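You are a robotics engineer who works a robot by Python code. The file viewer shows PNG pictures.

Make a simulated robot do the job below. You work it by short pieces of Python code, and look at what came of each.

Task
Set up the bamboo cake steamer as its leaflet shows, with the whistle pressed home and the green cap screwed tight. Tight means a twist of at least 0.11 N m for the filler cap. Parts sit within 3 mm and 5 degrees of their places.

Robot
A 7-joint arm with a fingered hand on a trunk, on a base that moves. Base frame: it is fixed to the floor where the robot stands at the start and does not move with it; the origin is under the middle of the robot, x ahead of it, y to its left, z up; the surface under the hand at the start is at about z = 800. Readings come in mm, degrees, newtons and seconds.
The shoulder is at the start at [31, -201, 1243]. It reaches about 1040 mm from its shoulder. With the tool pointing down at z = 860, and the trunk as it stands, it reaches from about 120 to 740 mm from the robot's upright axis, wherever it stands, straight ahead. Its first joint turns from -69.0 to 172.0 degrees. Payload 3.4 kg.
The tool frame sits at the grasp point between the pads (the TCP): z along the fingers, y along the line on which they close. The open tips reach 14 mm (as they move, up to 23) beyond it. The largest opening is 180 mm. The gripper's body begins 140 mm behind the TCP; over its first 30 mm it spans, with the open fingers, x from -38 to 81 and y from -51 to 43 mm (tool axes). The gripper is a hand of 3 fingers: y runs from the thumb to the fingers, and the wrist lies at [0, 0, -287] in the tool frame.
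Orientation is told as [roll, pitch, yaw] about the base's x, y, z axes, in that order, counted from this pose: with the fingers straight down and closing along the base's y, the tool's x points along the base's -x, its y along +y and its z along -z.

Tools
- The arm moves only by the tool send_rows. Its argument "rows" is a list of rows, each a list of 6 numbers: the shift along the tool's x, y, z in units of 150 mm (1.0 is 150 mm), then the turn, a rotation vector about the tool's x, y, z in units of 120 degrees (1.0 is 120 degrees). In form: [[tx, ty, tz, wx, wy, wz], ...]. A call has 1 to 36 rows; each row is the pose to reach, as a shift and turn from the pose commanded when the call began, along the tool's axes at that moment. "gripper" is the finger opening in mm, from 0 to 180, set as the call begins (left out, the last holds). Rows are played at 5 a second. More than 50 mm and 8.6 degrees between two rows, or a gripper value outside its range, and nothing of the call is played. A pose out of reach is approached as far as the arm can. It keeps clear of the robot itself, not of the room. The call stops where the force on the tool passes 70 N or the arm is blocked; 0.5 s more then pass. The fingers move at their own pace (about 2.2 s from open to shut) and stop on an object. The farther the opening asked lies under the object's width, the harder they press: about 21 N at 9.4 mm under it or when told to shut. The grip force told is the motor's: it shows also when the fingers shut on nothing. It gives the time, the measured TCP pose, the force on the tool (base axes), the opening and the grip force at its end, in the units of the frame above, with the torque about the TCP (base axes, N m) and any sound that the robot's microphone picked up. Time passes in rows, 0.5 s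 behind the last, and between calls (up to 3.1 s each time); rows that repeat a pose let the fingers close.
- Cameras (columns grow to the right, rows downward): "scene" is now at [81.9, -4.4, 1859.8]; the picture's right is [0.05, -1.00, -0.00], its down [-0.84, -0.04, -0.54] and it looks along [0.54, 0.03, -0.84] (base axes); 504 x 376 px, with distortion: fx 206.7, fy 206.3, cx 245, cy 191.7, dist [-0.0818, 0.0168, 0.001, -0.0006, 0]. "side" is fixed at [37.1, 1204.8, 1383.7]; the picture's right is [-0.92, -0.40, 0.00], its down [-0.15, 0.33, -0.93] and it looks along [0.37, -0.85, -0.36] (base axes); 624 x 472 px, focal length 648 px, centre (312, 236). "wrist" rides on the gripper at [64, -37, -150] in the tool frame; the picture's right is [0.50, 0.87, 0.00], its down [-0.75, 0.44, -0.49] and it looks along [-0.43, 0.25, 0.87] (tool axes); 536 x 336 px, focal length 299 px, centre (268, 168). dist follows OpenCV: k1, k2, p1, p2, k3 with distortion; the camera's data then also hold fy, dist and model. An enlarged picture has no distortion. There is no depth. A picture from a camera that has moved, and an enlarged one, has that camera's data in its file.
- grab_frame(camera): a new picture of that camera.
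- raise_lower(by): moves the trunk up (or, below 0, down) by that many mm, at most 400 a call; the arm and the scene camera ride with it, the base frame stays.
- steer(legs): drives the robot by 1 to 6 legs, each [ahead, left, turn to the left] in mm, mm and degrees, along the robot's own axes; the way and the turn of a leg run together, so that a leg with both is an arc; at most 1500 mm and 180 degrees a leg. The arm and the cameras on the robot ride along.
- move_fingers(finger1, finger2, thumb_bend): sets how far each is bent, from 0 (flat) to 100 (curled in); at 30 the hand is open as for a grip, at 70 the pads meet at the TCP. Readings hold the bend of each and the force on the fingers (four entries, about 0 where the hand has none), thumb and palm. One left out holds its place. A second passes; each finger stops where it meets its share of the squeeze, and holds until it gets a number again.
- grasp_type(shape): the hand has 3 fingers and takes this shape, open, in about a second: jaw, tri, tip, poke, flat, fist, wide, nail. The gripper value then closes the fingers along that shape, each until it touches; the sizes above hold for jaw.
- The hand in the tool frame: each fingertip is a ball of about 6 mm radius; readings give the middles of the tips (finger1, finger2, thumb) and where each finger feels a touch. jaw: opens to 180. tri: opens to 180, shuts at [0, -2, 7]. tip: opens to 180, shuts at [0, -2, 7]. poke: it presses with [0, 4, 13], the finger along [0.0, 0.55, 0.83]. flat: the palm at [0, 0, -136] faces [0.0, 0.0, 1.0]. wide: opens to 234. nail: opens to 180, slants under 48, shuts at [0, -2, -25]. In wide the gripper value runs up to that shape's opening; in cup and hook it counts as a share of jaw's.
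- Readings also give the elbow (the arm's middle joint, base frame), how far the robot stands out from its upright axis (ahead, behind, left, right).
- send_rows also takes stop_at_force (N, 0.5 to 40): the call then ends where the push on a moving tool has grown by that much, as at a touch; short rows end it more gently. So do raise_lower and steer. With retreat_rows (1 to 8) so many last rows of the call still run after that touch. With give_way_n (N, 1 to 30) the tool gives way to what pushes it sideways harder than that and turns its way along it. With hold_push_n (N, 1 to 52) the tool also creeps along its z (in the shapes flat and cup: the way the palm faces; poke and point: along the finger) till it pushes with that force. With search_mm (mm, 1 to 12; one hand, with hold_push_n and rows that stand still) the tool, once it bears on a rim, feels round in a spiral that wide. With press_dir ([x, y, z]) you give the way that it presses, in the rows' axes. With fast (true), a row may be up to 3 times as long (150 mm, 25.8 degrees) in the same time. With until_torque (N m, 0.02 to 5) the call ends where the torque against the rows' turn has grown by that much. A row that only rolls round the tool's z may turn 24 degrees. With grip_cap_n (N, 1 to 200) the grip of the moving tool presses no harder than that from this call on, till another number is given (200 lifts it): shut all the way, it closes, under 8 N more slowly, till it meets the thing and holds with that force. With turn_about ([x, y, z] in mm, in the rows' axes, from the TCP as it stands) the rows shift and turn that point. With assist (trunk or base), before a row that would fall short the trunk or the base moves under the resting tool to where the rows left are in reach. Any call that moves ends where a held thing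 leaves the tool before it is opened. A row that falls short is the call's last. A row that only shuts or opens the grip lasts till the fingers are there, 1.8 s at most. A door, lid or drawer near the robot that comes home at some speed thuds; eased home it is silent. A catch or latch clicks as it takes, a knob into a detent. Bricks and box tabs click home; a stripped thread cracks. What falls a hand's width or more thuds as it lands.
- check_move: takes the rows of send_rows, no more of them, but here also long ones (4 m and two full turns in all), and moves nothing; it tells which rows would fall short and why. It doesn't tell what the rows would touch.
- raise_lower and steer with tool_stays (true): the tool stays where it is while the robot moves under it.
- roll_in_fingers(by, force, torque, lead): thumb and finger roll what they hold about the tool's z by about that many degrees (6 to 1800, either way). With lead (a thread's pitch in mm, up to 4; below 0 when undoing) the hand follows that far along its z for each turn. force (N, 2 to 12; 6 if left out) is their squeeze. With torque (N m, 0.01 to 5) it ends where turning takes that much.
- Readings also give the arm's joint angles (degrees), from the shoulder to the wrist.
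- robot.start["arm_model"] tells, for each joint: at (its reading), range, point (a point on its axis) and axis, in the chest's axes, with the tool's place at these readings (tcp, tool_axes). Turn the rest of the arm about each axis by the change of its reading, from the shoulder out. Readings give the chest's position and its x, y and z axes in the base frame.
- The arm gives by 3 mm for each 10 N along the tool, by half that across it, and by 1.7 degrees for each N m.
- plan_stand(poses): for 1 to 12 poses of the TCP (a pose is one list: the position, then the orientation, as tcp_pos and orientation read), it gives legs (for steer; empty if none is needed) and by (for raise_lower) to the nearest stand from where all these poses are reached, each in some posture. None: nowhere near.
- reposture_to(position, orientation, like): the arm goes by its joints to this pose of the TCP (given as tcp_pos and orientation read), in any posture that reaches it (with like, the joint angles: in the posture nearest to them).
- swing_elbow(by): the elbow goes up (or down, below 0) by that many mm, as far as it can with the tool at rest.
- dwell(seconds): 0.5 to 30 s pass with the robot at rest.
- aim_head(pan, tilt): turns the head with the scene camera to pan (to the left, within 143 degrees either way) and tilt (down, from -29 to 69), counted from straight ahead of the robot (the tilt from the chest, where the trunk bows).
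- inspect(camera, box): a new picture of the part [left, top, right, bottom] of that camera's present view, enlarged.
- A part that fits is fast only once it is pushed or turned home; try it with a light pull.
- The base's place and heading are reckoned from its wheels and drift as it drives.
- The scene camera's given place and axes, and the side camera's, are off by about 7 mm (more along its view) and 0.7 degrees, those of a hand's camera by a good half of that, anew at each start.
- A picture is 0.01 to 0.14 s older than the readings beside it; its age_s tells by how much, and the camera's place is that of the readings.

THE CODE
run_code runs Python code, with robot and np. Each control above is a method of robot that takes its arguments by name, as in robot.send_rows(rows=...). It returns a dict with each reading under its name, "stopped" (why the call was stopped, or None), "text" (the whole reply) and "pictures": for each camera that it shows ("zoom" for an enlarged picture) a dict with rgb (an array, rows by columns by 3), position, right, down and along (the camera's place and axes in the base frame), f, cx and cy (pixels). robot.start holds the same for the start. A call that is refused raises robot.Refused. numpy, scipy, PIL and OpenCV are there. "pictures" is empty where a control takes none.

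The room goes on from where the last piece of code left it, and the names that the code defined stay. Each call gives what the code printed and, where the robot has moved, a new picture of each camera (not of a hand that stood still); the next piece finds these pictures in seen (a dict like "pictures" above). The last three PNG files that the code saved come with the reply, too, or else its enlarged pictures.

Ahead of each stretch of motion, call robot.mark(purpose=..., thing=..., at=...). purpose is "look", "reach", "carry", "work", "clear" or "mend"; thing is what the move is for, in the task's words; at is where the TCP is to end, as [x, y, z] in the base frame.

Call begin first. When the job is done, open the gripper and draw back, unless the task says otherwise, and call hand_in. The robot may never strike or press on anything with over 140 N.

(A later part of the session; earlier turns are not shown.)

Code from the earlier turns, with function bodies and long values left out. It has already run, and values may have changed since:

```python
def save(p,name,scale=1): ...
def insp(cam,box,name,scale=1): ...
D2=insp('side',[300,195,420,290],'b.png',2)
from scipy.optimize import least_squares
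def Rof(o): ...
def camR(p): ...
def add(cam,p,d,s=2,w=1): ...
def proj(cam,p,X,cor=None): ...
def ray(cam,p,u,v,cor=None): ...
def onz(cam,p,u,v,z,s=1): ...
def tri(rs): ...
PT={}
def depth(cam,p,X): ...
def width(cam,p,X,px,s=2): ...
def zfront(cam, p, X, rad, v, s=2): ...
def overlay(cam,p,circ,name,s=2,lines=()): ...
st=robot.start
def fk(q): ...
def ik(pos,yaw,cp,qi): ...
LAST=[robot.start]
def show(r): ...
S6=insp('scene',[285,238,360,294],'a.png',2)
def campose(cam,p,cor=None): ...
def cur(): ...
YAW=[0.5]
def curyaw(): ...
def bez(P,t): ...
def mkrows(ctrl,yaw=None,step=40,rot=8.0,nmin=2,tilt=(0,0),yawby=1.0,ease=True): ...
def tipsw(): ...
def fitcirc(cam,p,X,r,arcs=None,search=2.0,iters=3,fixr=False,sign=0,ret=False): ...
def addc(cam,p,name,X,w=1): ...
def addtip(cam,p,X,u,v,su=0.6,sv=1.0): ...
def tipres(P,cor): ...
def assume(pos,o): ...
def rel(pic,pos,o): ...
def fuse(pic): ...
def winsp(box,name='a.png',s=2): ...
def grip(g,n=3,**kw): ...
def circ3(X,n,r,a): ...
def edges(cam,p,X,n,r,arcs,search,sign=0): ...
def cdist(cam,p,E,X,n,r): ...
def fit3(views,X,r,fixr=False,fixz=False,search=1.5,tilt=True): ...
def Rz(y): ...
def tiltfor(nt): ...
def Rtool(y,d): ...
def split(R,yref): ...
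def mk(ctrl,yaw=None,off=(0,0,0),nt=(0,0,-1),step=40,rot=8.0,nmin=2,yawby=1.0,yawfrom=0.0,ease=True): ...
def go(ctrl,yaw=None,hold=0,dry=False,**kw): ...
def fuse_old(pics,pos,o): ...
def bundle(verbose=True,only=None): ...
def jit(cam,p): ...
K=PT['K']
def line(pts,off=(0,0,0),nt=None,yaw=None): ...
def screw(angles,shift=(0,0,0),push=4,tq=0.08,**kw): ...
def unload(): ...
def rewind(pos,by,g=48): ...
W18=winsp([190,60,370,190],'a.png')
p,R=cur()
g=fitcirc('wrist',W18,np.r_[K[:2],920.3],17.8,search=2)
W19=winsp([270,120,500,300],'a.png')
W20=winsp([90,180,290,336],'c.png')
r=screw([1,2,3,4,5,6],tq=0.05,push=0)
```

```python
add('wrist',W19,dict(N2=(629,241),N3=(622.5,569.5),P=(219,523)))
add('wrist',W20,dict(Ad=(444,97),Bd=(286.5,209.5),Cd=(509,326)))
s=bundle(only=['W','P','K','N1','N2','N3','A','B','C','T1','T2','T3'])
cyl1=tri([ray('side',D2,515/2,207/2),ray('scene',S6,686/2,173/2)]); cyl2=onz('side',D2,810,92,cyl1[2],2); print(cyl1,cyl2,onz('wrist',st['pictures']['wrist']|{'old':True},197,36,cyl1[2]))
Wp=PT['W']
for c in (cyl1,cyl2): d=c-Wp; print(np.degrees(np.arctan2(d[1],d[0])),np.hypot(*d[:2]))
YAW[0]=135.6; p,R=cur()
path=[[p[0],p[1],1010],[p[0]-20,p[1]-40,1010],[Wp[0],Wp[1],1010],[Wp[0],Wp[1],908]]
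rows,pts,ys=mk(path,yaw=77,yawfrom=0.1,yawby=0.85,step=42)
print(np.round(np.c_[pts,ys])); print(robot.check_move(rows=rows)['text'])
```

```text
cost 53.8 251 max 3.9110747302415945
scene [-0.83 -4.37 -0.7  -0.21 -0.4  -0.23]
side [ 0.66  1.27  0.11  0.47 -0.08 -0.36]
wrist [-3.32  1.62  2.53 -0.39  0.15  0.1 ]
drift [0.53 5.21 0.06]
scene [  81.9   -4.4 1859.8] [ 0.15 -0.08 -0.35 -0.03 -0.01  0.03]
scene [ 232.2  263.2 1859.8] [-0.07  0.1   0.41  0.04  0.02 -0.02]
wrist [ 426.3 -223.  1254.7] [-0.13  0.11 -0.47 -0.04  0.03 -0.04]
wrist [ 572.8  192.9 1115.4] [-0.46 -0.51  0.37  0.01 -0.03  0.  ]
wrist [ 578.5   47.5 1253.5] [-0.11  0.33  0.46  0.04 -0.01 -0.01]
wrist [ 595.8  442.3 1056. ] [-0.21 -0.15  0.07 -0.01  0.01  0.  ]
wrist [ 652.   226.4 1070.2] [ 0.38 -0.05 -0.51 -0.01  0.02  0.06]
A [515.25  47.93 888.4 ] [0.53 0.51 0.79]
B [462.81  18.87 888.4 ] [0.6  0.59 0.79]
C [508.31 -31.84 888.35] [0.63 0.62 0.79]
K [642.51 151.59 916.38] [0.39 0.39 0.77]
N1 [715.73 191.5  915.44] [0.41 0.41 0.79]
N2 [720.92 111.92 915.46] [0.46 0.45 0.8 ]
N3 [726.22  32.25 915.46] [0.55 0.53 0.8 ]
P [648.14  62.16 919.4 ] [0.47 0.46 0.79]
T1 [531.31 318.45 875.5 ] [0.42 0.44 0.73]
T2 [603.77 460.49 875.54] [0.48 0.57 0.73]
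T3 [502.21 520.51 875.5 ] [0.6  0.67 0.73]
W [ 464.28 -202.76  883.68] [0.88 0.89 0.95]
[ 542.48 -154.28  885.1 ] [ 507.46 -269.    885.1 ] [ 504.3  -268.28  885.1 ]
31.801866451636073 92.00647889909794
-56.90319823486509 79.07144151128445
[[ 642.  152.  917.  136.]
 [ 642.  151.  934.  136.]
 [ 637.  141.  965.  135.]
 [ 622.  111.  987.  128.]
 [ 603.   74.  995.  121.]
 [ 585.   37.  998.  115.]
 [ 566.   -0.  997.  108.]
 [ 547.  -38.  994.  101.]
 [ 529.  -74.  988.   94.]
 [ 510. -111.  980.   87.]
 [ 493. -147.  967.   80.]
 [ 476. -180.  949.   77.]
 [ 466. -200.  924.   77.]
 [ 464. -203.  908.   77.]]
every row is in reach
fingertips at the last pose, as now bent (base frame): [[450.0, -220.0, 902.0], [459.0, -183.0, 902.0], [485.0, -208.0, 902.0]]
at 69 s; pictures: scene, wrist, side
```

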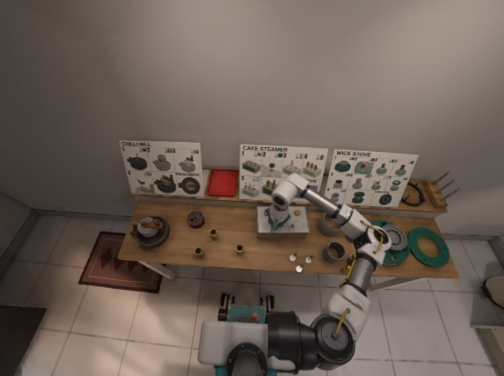

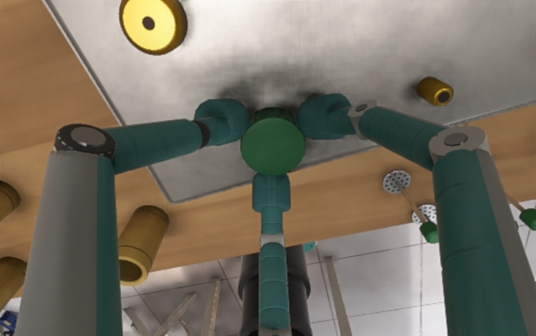

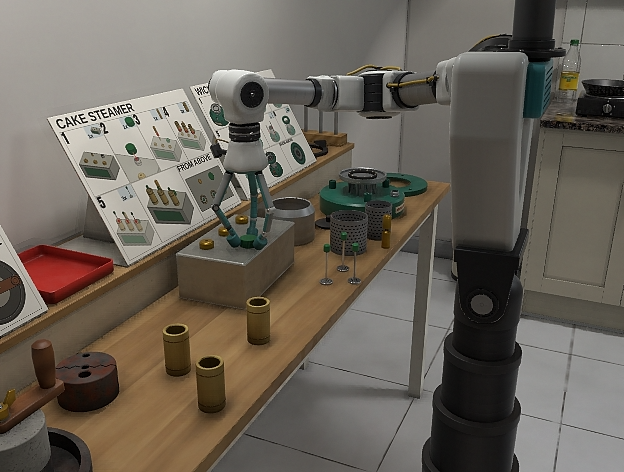

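```python
robot.mark(purpose='clear',thing='green cap',at=list(map(float,p)))
r=grip(45,1)
robot.mark(purpose='reach',thing='whistle',at=[Wp[0],Wp[1],873])
r=go(path,yaw=77,yawfrom=0.1,yawby=0.85,step=42)
W21=winsp([170,70,370,230],'a.png'); p,R=cur(); print(p)
g=fitcirc('wrist',W21,Wp,6.3,search=2.5); print(g,R.T@(g[0]-p))
overlay('wrist',W21,[(g[0],g[1]),(Wp-[0,0,82.5],10.2)]+[(x,6) for x in tipsw()],'a.png')
D11=insp('side',[335,180,439,258],'b.png',2)
overlay('side',D11,[(Wp,6.3),(Wp-[0,0,82.5],10.2)]+[(x,6) for x in tipsw()],'b.png')
```

```text
{'stopped': None, 'clock': 70.8, 'tcp_pos': [642.5, 151.8, 917.2], 'orientation': [0.5, -0.6, 135.3], 'contact_force': [0.6, 0.0, 0.4], 'moment': [0.02, -0.01, -0.01], 'finger_gap': 43.9, 'gripper_force': 0.1, 'fingertips': [[24.6, 14.9, 7.8], [-25.2, 13.9, 7.2], [0.0, -28.2, 7.1]], 'finger forces': [0.0, 0.0, 0.0, 0.0, 0.1, 0.1], 'joint angles': [74.8, 41.2, -74.2, 100.7, -101.3, 97.0, 12.3], 'elbow': [483.1, -160.1, 1175.3]}
  >> mean force: [-0.2, -0.33, 0.28] | joints allow a turn about the tool's z of: [160.0, -180.0]
{'stopped': None, 'clock': 74.7, 'tcp_pos': [465.8, -204.0, 909.6], 'orientation': [-0.1, -0.1, 77.2], 'contact_force': [-0.9, 0.3, -0.4], 'moment': [0.0, 0.01, -0.02], 'finger_gap': 44.3, 'gripper_force': 0.1, 'fingertips': [[24.8, 13.8, 6.9], [-25.2, 13.9, 7.2], [0.0, -28.2, 7.1]], 'finger forces': [0.1, 0.1, 0.1, 0.0, 0.0, 0.0], 'joint angles': [66.3, 102.6, -78.0, 115.9, -91.0, 76.1, 27.4], 'elbow': [136.6, -318.7, 1288.3]}
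  >> joints allow a turn about the tool's z of: [140.0, -190.0]
[ 465.41 -203.57  909.61]
(array([ 463.82, -203.2 ,  883.68]), np.float64(6.583937157737168), np.float64(0.06264312166862496)) [ 0.04  1.65 25.93]
at 75 s; pictures: scene, wrist, side, a.png, b.png
```

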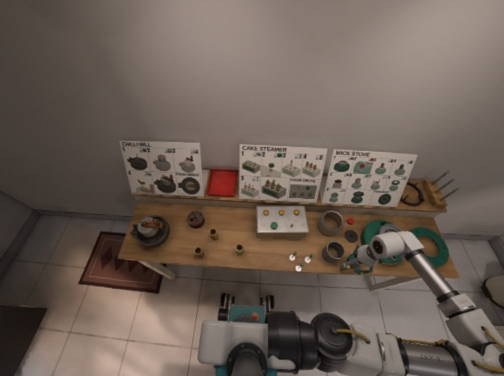

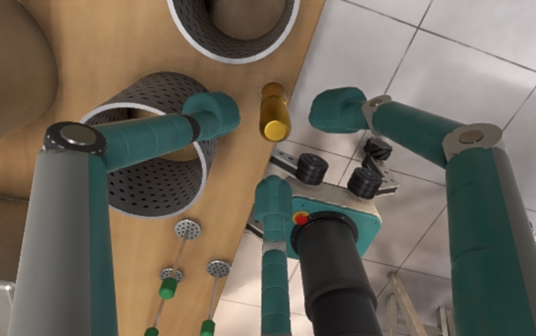

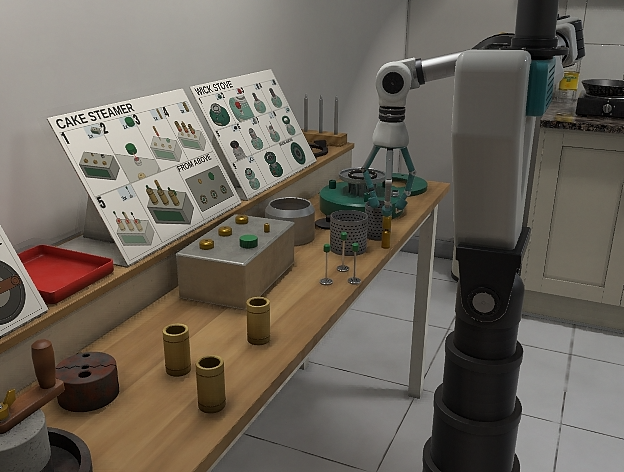

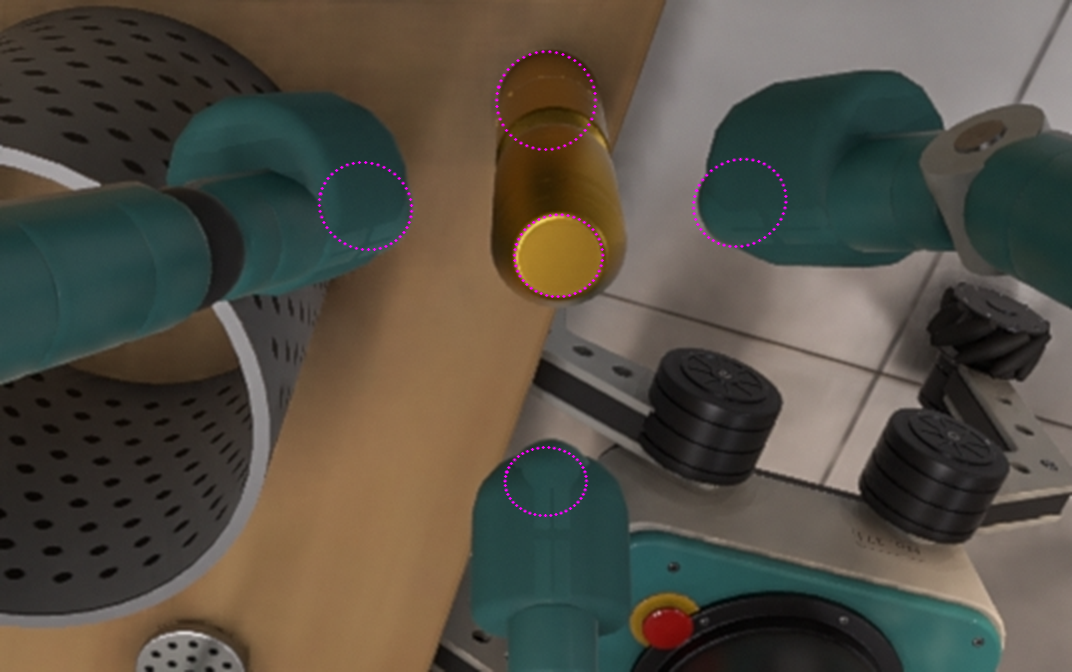

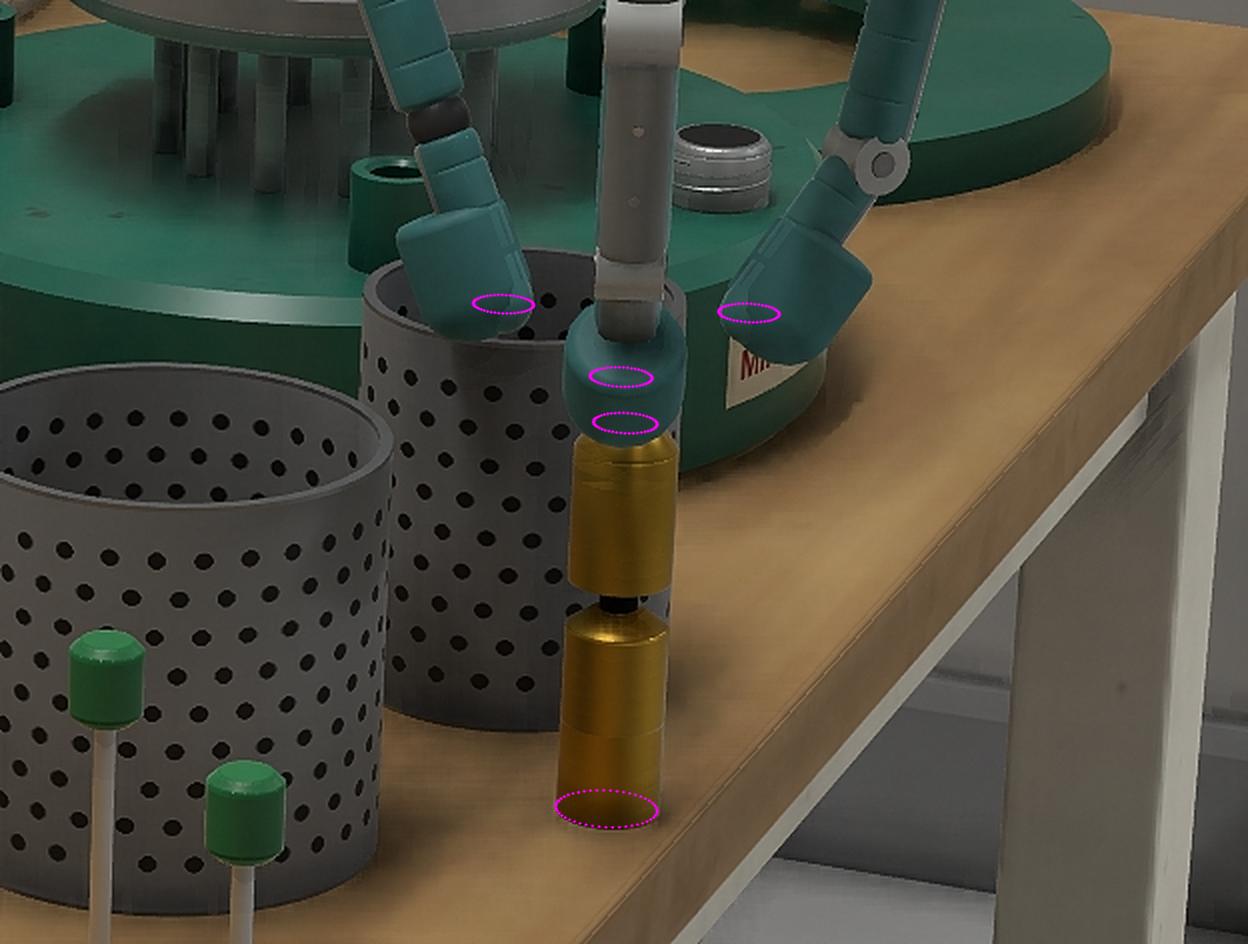

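```python
Wg=g[0].copy(); CEN=np.array([-0.3,0.3,0])
zs=[904,897,890,883,877,873]
r=show(robot.send_rows(rows=line([[Wg[0],Wg[1],z] for z in zs],CEN,(0,0,-1),77),gripper=32,stop_at_force=2.5))
W22=winsp([190,80,360,220],'a.png'); p,R=cur(); print(p)
g=fitcirc('wrist',W22,Wg,6.5,search=2.5); print(g,R.T@(g[0]-p))
overlay('wrist',W22,[(g[0],g[1]),(Wg-[0,0,82.5],10.2)]+[(x,6) for x in tipsw()],'a.png')
D11=insp('side',[335,180,439,258],'b.png',2)
```

```text
{'stopped': None, 'clock': 76.6, 'tcp_pos': [463.5, -205.7, 872.3], 'orientation': [-0.1, -0.1, 77.2], 'contact_force': [0.5, -0.3, -0.5], 'moment': [0.02, -0.04, 0.03], 'finger_gap': 31.2, 'gripper_force': 0.0, 'fingertips': [[19.1, 11.4, 7.3], [-18.5, 11.0, 6.1], [0.3, -22.4, 7.8]], 'finger forces': [0.0, 0.1, 0.0, 0.0, 0.0, 0.0], 'joint angles': [63.5, 101.1, -81.1, 114.7, -93.4, 70.8, 27.9], 'elbow': [148.8, -318.3, 1281.6]}
  >> joints allow a turn about the tool's z of: [140.0, -200.0]
[ 463.87 -204.9   872.68]
(array([ 463.12, -203.61,  883.68]), np.float64(6.681099315429681), np.float64(0.07449655224708529)) [ -1.12   1.   -11.  ]
at 77 s; pictures: scene, wrist, side, a.png, b.png
```

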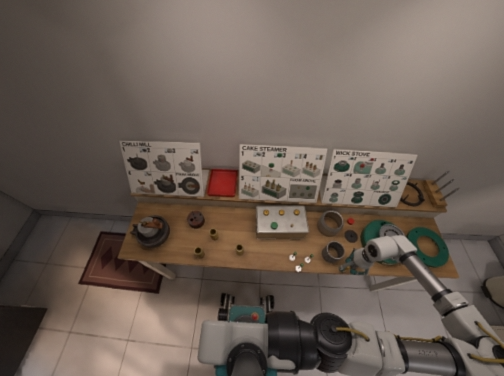

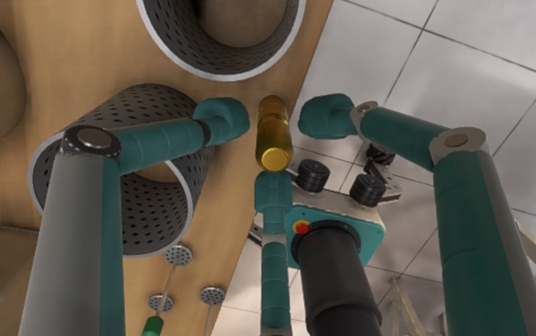

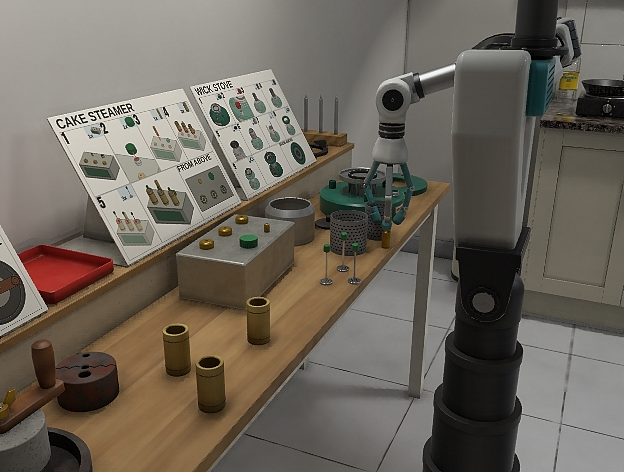

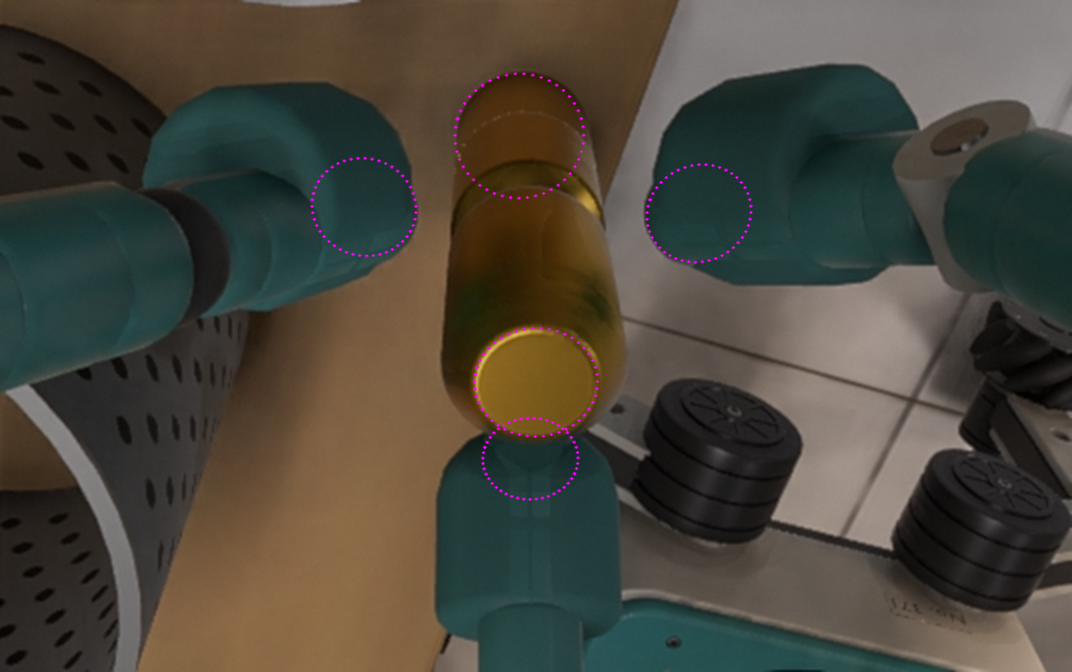

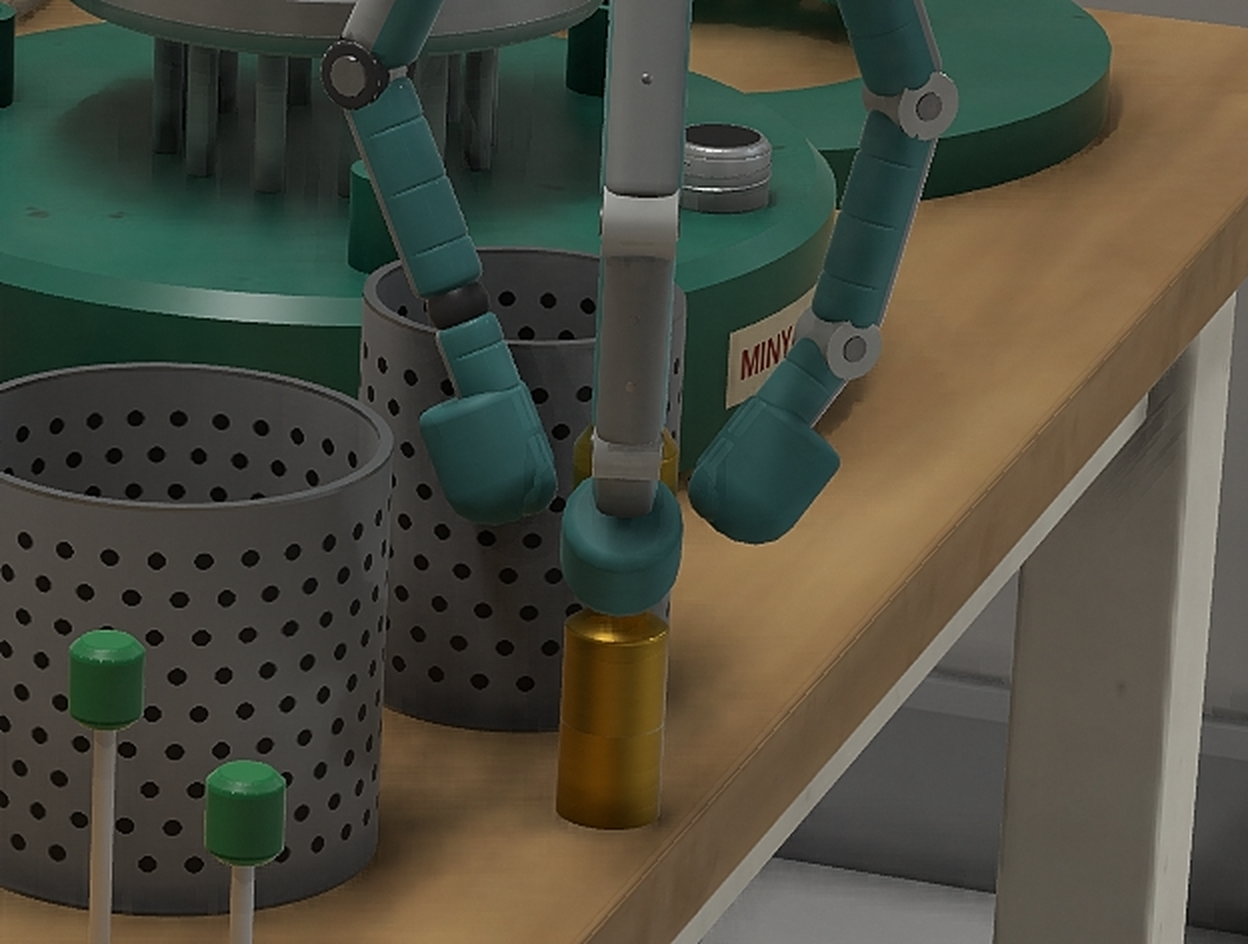

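```python
r=show(robot.send_rows(rows=[[-0.6/150,0.6/150,0,0,0,0]]*4,gripper=8,grip_cap_n=18))
W23=winsp([190,80,360,220],'a.png'); p,R=cur(); print(p)
D12=insp('side',[335,180,439,258],'b.png',2)
g=fitcirc('wrist',W23,Wg,6.6,search=2.5); print(g,R.T@(g[0]-p))
gb=fitcirc('wrist',W23,Wg-[0,0,82.5],10.2,arcs=[(-140,-10)],search=2.5,fixr=True); print(gb,R.T@(gb[0]-p))
overlay('wrist',W23,[(g[0],g[1]),(gb[0],10.2)]+[(x,6) for x in tipsw()],'a.png')
```

```text
{'stopped': None, 'clock': 78.0, 'tcp_pos': [464.9, -204.2, 870.8], 'orientation': [-0.1, -0.1, 77.2], 'contact_force': [0.2, -0.1, 0.2], 'moment': [-0.02, 0.0, 0.03], 'finger_gap': 20.1, 'gripper_force': 17.5, 'fingertips': [[11.9, 8.0, 5.8], [-12.0, 6.7, 5.8], [0.5, -11.5, 6.2]], 'finger forces': [16.6, 16.1, 0.0, 0.0, 16.8, 0.0], 'joint angles': [63.5, 101.1, -81.1, 114.8, -93.5, 70.7, 28.1], 'elbow': [148.8, -318.3, 1281.6]}
  >> mean force: [-0.08, 0.03, 0.14] | touch: [[10.8, 6.1, 5.7], [-9.1, 5.7, 6.2], [0.5, -9.4, 6.2]] | joints allow a turn about the tool's z of: [140.0, -200.0]
[ 464.19 -203.64  870.86]
(array([ 462.56, -204.16,  883.68]), np.float64(6.705864314899946), np.float64(0.13552221881400994)) [  0.82   1.47 -12.82]
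(array([ 464.28, -204.18,  801.18]), 10.2, np.float64(0.023162713232785848)) [ 0.74 -0.16 69.68]
at 78 s; pictures: scene, wrist, side, b.png, a.png
```

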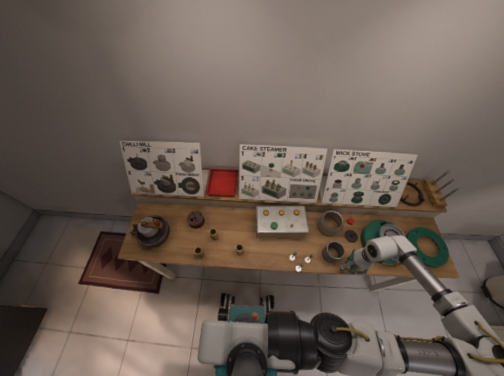

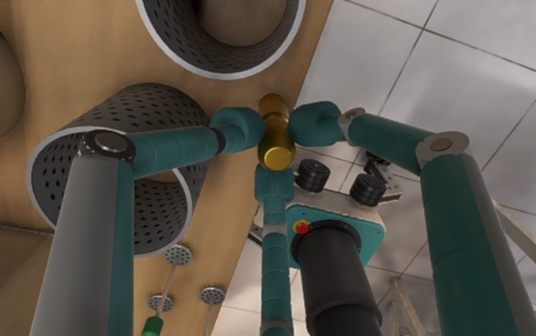

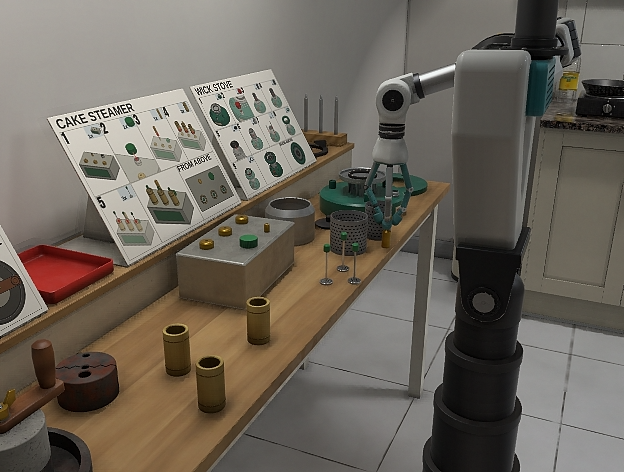

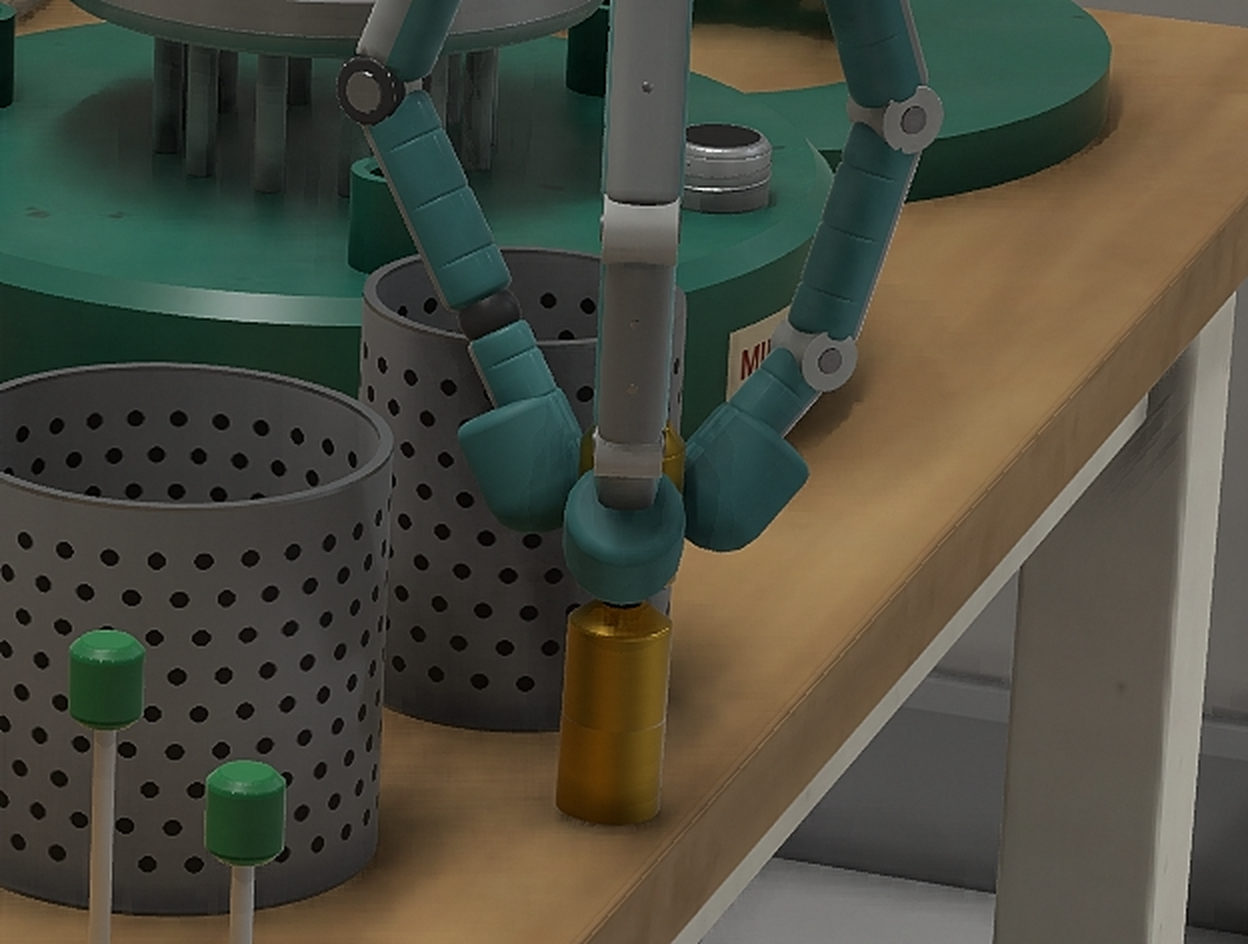

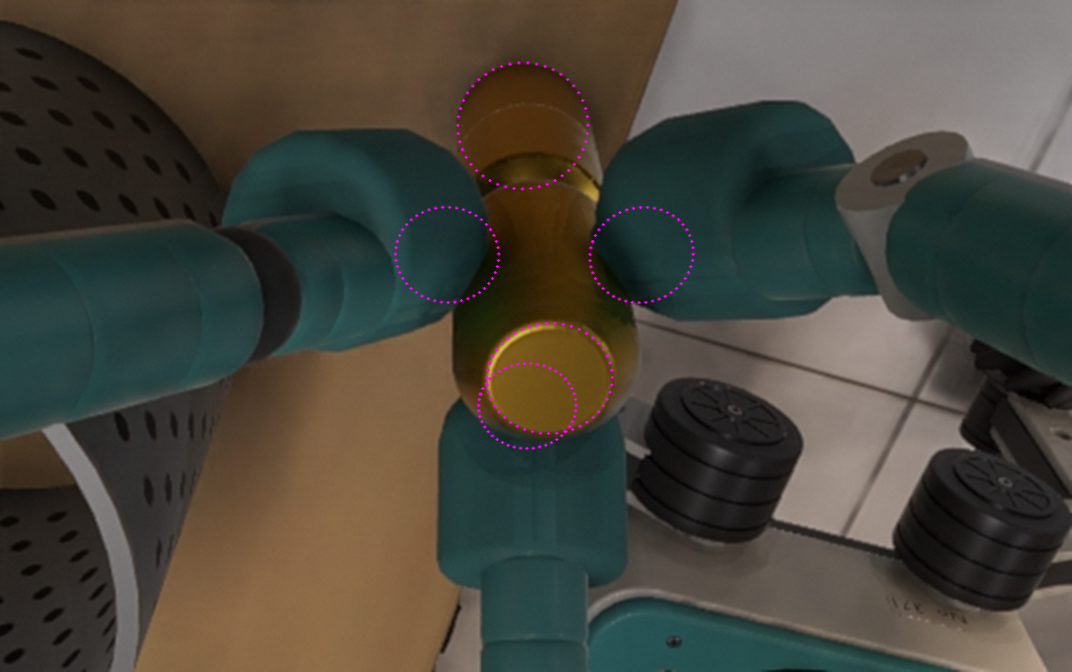

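```python
WB=np.array([0.7,-0.1,70.5]); WT=np.array([0.8,1.4,-12.0]); NT=(WT-WB)/np.linalg.norm(WT-WB)
YAW[0]=77; p,R=cur(); b=p+R@WB; P=PT['P']
path=[[b[0],b[1],940],[b[0],b[1],975],[b[0]+40,b[1]+60,975],[P[0],P[1],990],[P[0],P[1],928]]
rows,pts,ys=mk(path,yaw=60,off=WB,nt=NT,yawfrom=0.3,step=38); print(np.round(np.c_[pts,ys]))
robot.mark(purpose='carry',thing='whistle',at=[P[0],P[1],972])
r=go(path,yaw=60,off=WB,nt=NT,yawfrom=0.3,step=38)
W24=winsp([190,60,360,220],'a.png'); p,R=cur(); print(p,LAST[0]['raw'])
D13=insp('side',[215,170,319,248],'b.png',2)
cs=[(p+R@WB,10.2),(p+R@WT,6.6),(P,3.3),(P-[0,0,18],5.9)]
overlay('wrist',W24,cs,'a.png'); overlay('side',D13,cs,'b.png')
```

```text
[[ 464. -204.  800.   77.]
 [ 464. -204.  815.   77.]
 [ 464. -204.  845.   77.]
 [ 466. -202.  883.   77.]
 [ 470. -195.  919.   77.]
 [ 484. -175.  947.   76.]
 [ 503. -147.  962.   74.]
 [ 524. -116.  968.   72.]
 [ 546.  -86.  971.   70.]
 [ 567.  -55.  971.   68.]
 [ 588.  -24.  970.   66.]
 [ 609.    6.  965.   64.]
 [ 630.   36.  956.   62.]
 [ 645.   58.  942.   61.]
 [ 648.   62.  928.   60.]]
{'stopped': None, 'clock': 81.3, 'tcp_pos': [650.9, 64.7, 997.1], 'orientation': [0.9, 0.5, 59.9], 'contact_force': [-0.2, 0.2, -0.8], 'moment': [-0.01, 0.02, 0.02], 'finger_gap': 19.5, 'gripper_force': 18.1, 'fingertips': [[11.9, 8.0, 5.8], [-12.2, 7.3, 5.9], [0.5, -11.5, 6.2]], 'finger forces': [17.2, 16.1, 0.1, 0.0, 15.8, 0.1], 'joint angles': [80.4, 51.0, -69.5, 100.6, -94.5, 103.4, 78.4], 'elbow': [444.8, -212.2, 1211.9]}
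  >> touch: [[9.9, 5.8, 6.1], [-9.8, 5.8, 5.6], [-0.3, -9.4, 5.8]] | joints allow a turn about the tool's z of: [90.0, -250.0]
[651.07  65.34 997.45] (array([650.9,  64.7, 997.1]), array([651.24,  65.97, 997.8 ]))
at 81 s; pictures: scene, wrist, side, a.png, b.png
```

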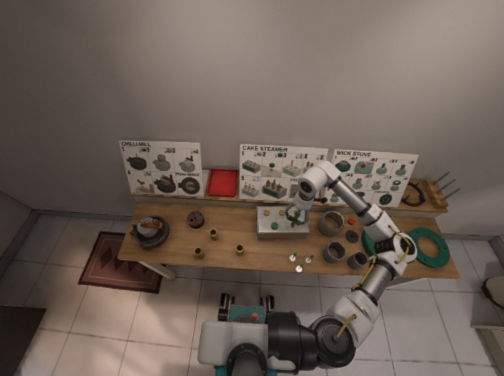

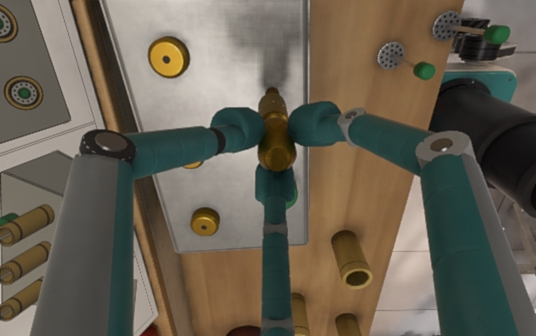

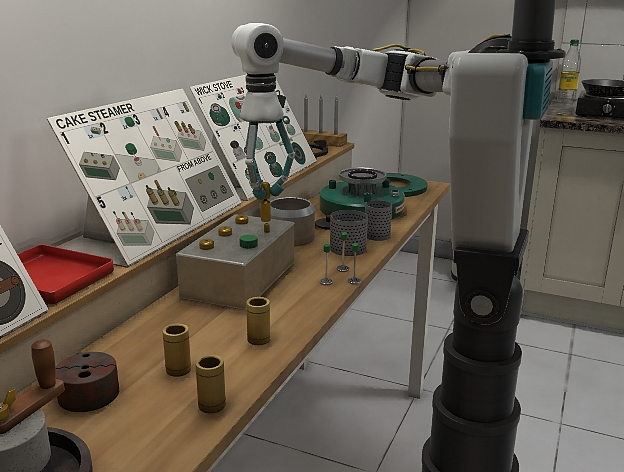

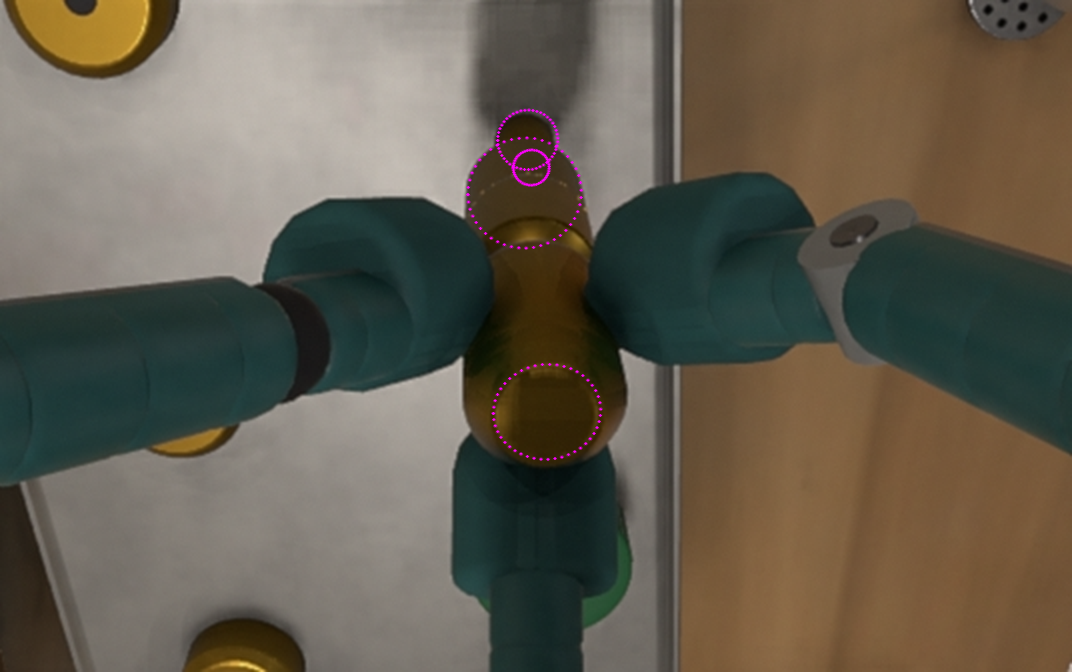

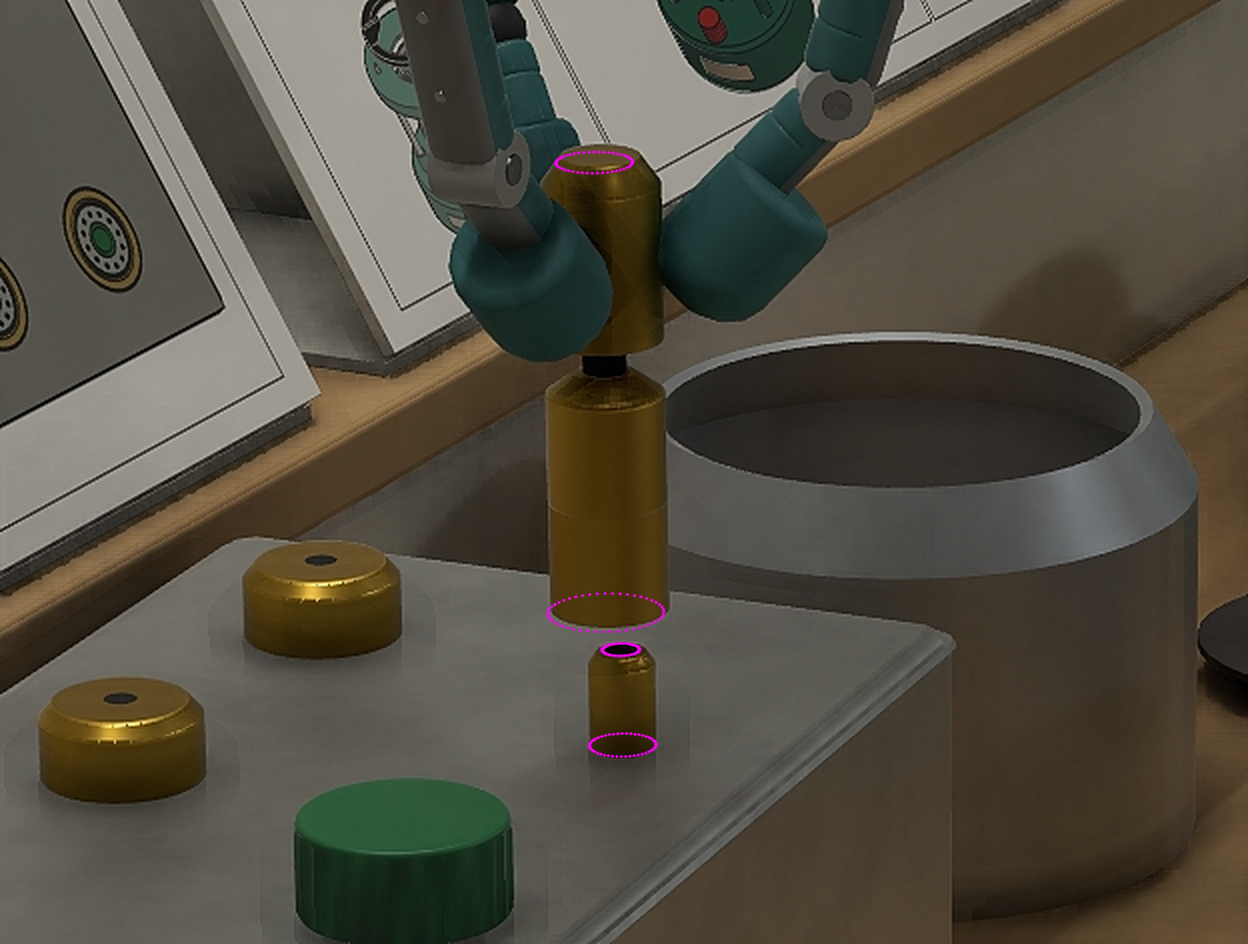

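```python
def wz(X,half=45):
    """enlarged wrist picture round the point X"""
    base=fuse(dict(robot.grab_frame(camera='wrist')['pictures']['wrist']))
    u,v=proj('wrist',base,X); hh=half*336/536
    u=np.clip(u,half,536-half); v=np.clip(v,hh,336-hh)
    return fuse(robot.inspect(camera='wrist',box=[int(u-half),int(v-hh),int(u+half),int(v+hh)])['pictures']['zoom'])
def sz(X,half=52):
    base=robot.start['pictures']['side']; u,v=proj('side',base,X); hh=half*472/624
    return robot.inspect(camera='side',box=[int(u-half),int(v-hh),int(u+half),int(v+hh)])['pictures']['zoom']
def fitc(cam,p,X,r,arcs=None,search=2.0,sign=0,fixr=False,n=(0,0,1),iters=4):
    X=np.array(X,float)
    for it in range(iters):
        E=edges(cam,p,X,n,r,arcs,search,sign)
        s=least_squares(lambda y: cdist(cam,p,E,np.r_[y[:2],X[2]],n,r if fixr else y[2]),np.r_[X[:2],r],loss='cauchy',f_scale=.15); X[:2]=s.x[:2]
        if not fixr: r=s.x[2]
        search=max(.6,search*.6)
    return X,r,np.median(abs(s.fun))
def register(marks):
    """shift (base frame) that ties the present wrist pose to the box's landmarks"""
    obs=[]
    for nme in marks:
        X=PT[nme]; z=wz(X); Xf,rr,e=fitc('wrist',z,X,2.8,search=2.6,sign=1,fixr=True)
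        print('  mark',nme,Xf-X,round(e,2))
        if e<0.2: obs.append((z,X,proj('wrist',z,Xf)))
    def f(d): return np.r_[np.concatenate([(proj('wrist',z,X-d)-uv)*depth('wrist',z,X)/z['f']/0.2 for z,X,uv in obs]),d/0.8]
    d=least_squares(f,np.zeros(3)).x; print('  shift',d)
    r=dict(LAST[0]); r['tcp_pos']=np.array(r['tcp_pos'])+d; LAST[0]=r
    return d
register(['N1','N3'])
p,R=cur(); Wz=wz(p+R@[0,0,25],70); Dz=D13
near=lambda cam,pic,X:np.degrees(np.arctan2(*(campose(cam,pic)[0]-X)[[1,0]]))
b0=p+R@WB; t0=p+R@WT
aw=near('wrist',Wz,b0); asd=near('side',Dz,b0)
b=fit3([('wrist',Wz,[(aw-75,aw-30),(aw+30,aw+75)]),('side',Dz,[(asd-85,asd+85)])],b0,10.2,fixr=True,tilt=False,search=1.2)
t0=tri([ray('side',Dz,602/2,156/2),ray('wrist',fuse(W24),548/2,412/2)])
t=fit3([('wrist',Wz,None),('side',Dz,[(asd+95,asd+265)])],t0,6.6,tilt=False,search=.8)
print(b,t,t0,P); d=t[0]-b[0]; print(np.degrees(d[:2]/d[2]),d)
cs=[(b[0],10.2),(t[0],t[2]),(P,3.3),(P-[0,0,18],5.9)]
overlay('wrist',Wz,cs,'a.png'); overlay('side',Dz,cs,'b.png')
```

```text
mark N1 [0.81 0.94 0.  ] 0.12
  mark N3 [0.54 0.55 0.  ] 0.12
  shift [-0.54 -0.49 -0.44]
(array([649.28,  63.89, 927.46]), array([-0., -0.]), np.float64(10.20063075386488), np.float64(0.04796127823801548)) (array([ 648.86,   64.64, 1010.8 ]), array([-0., -0.]), np.float64(6.7328539624124435), np.float64(0.11008402733202258)) [ 649.     63.97 1010.39] [648.14  62.16 919.4 ]
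[-0.29  0.51] [-0.42  0.75 83.34]
at 81 s; pictures: a.png, b.png
```

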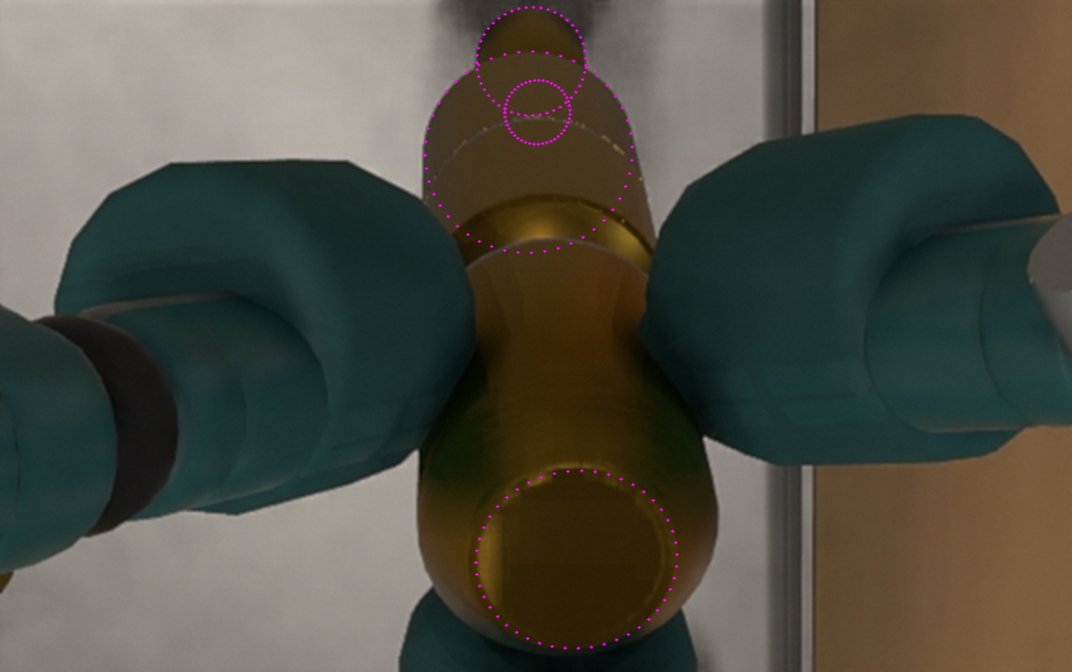

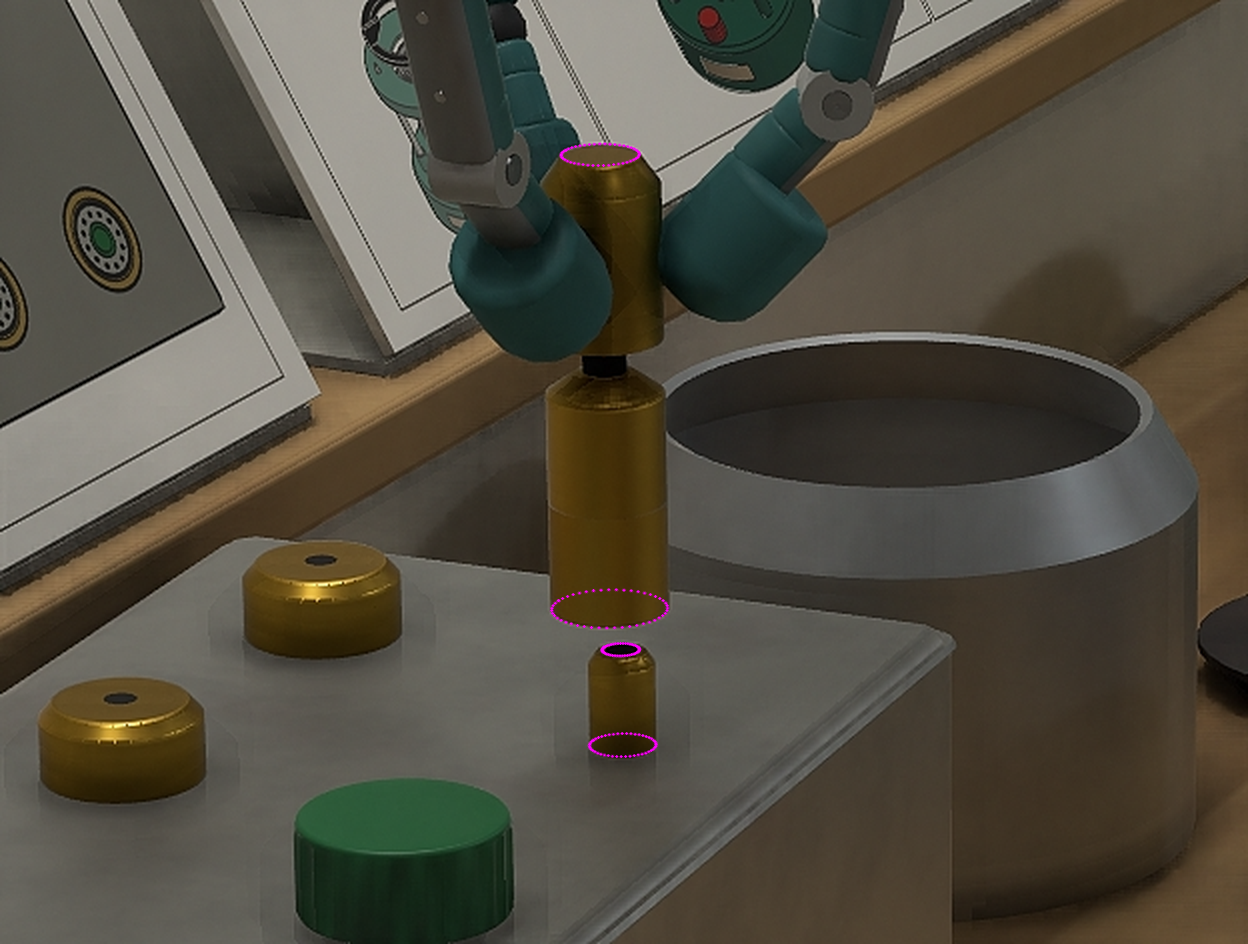

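```python
p,R=cur(); WB=R.T@(b[0]-p); WT=R.T@(t[0]-np.array([0,0.3,0])-p); NT=(WT-WB)/np.linalg.norm(WT-WB); print(WB,WT)
zs=[926,923.5,921,918.5,916,913,910,907,904,901,899]
r=show(robot.send_rows(rows=line([[P[0],P[1],z] for z in zs],WB,NT),stop_at_force=5))
D14=insp('side',[215,180,319,258],'b.png',2)
W25=winsp([190,60,360,220],'a.png'); p,R=cur(); print(p,p+R@WB)
overlay('side',D14,[(p+R@WB,10.2),(P-[0,0,18.2],10.2)],'b.png')
```

```text
[ 0.88 -0.44 69.56] [  1.39   1.4  -13.75]
{'stopped': None, 'clock': 84.4, 'tcp_pos': [649.2, 61.5, 970.2], 'orientation': [1.5, 0.4, 59.9], 'contact_force': [1.1, -0.2, 2.8], 'moment': [0.03, -0.04, -0.05], 'finger_gap': 19.9, 'gripper_force': 17.9, 'fingertips': [[11.9, 8.0, 5.8], [-12.2, 7.3, 5.9], [0.5, -11.5, 6.2]], 'finger forces': [17.3, 16.9, 0.0, 0.1, 15.8, 0.1], 'joint angles': [77.7, 52.0, -70.1, 100.8, -95.8, 100.8, 77.5], 'elbow': [438.1, -217.8, 1201.4]}
  >> touch: [[10.5, 6.3, 6.0], [-9.3, 5.6, 5.7], [0.2, -8.6, 5.8]] | joints allow a turn about the tool's z of: [90.0, -240.0]
[648.77  61.49 970.32] [647.01  61.1  900.77]
at 84 s; pictures: scene, wrist, side, a.png, b.png
```

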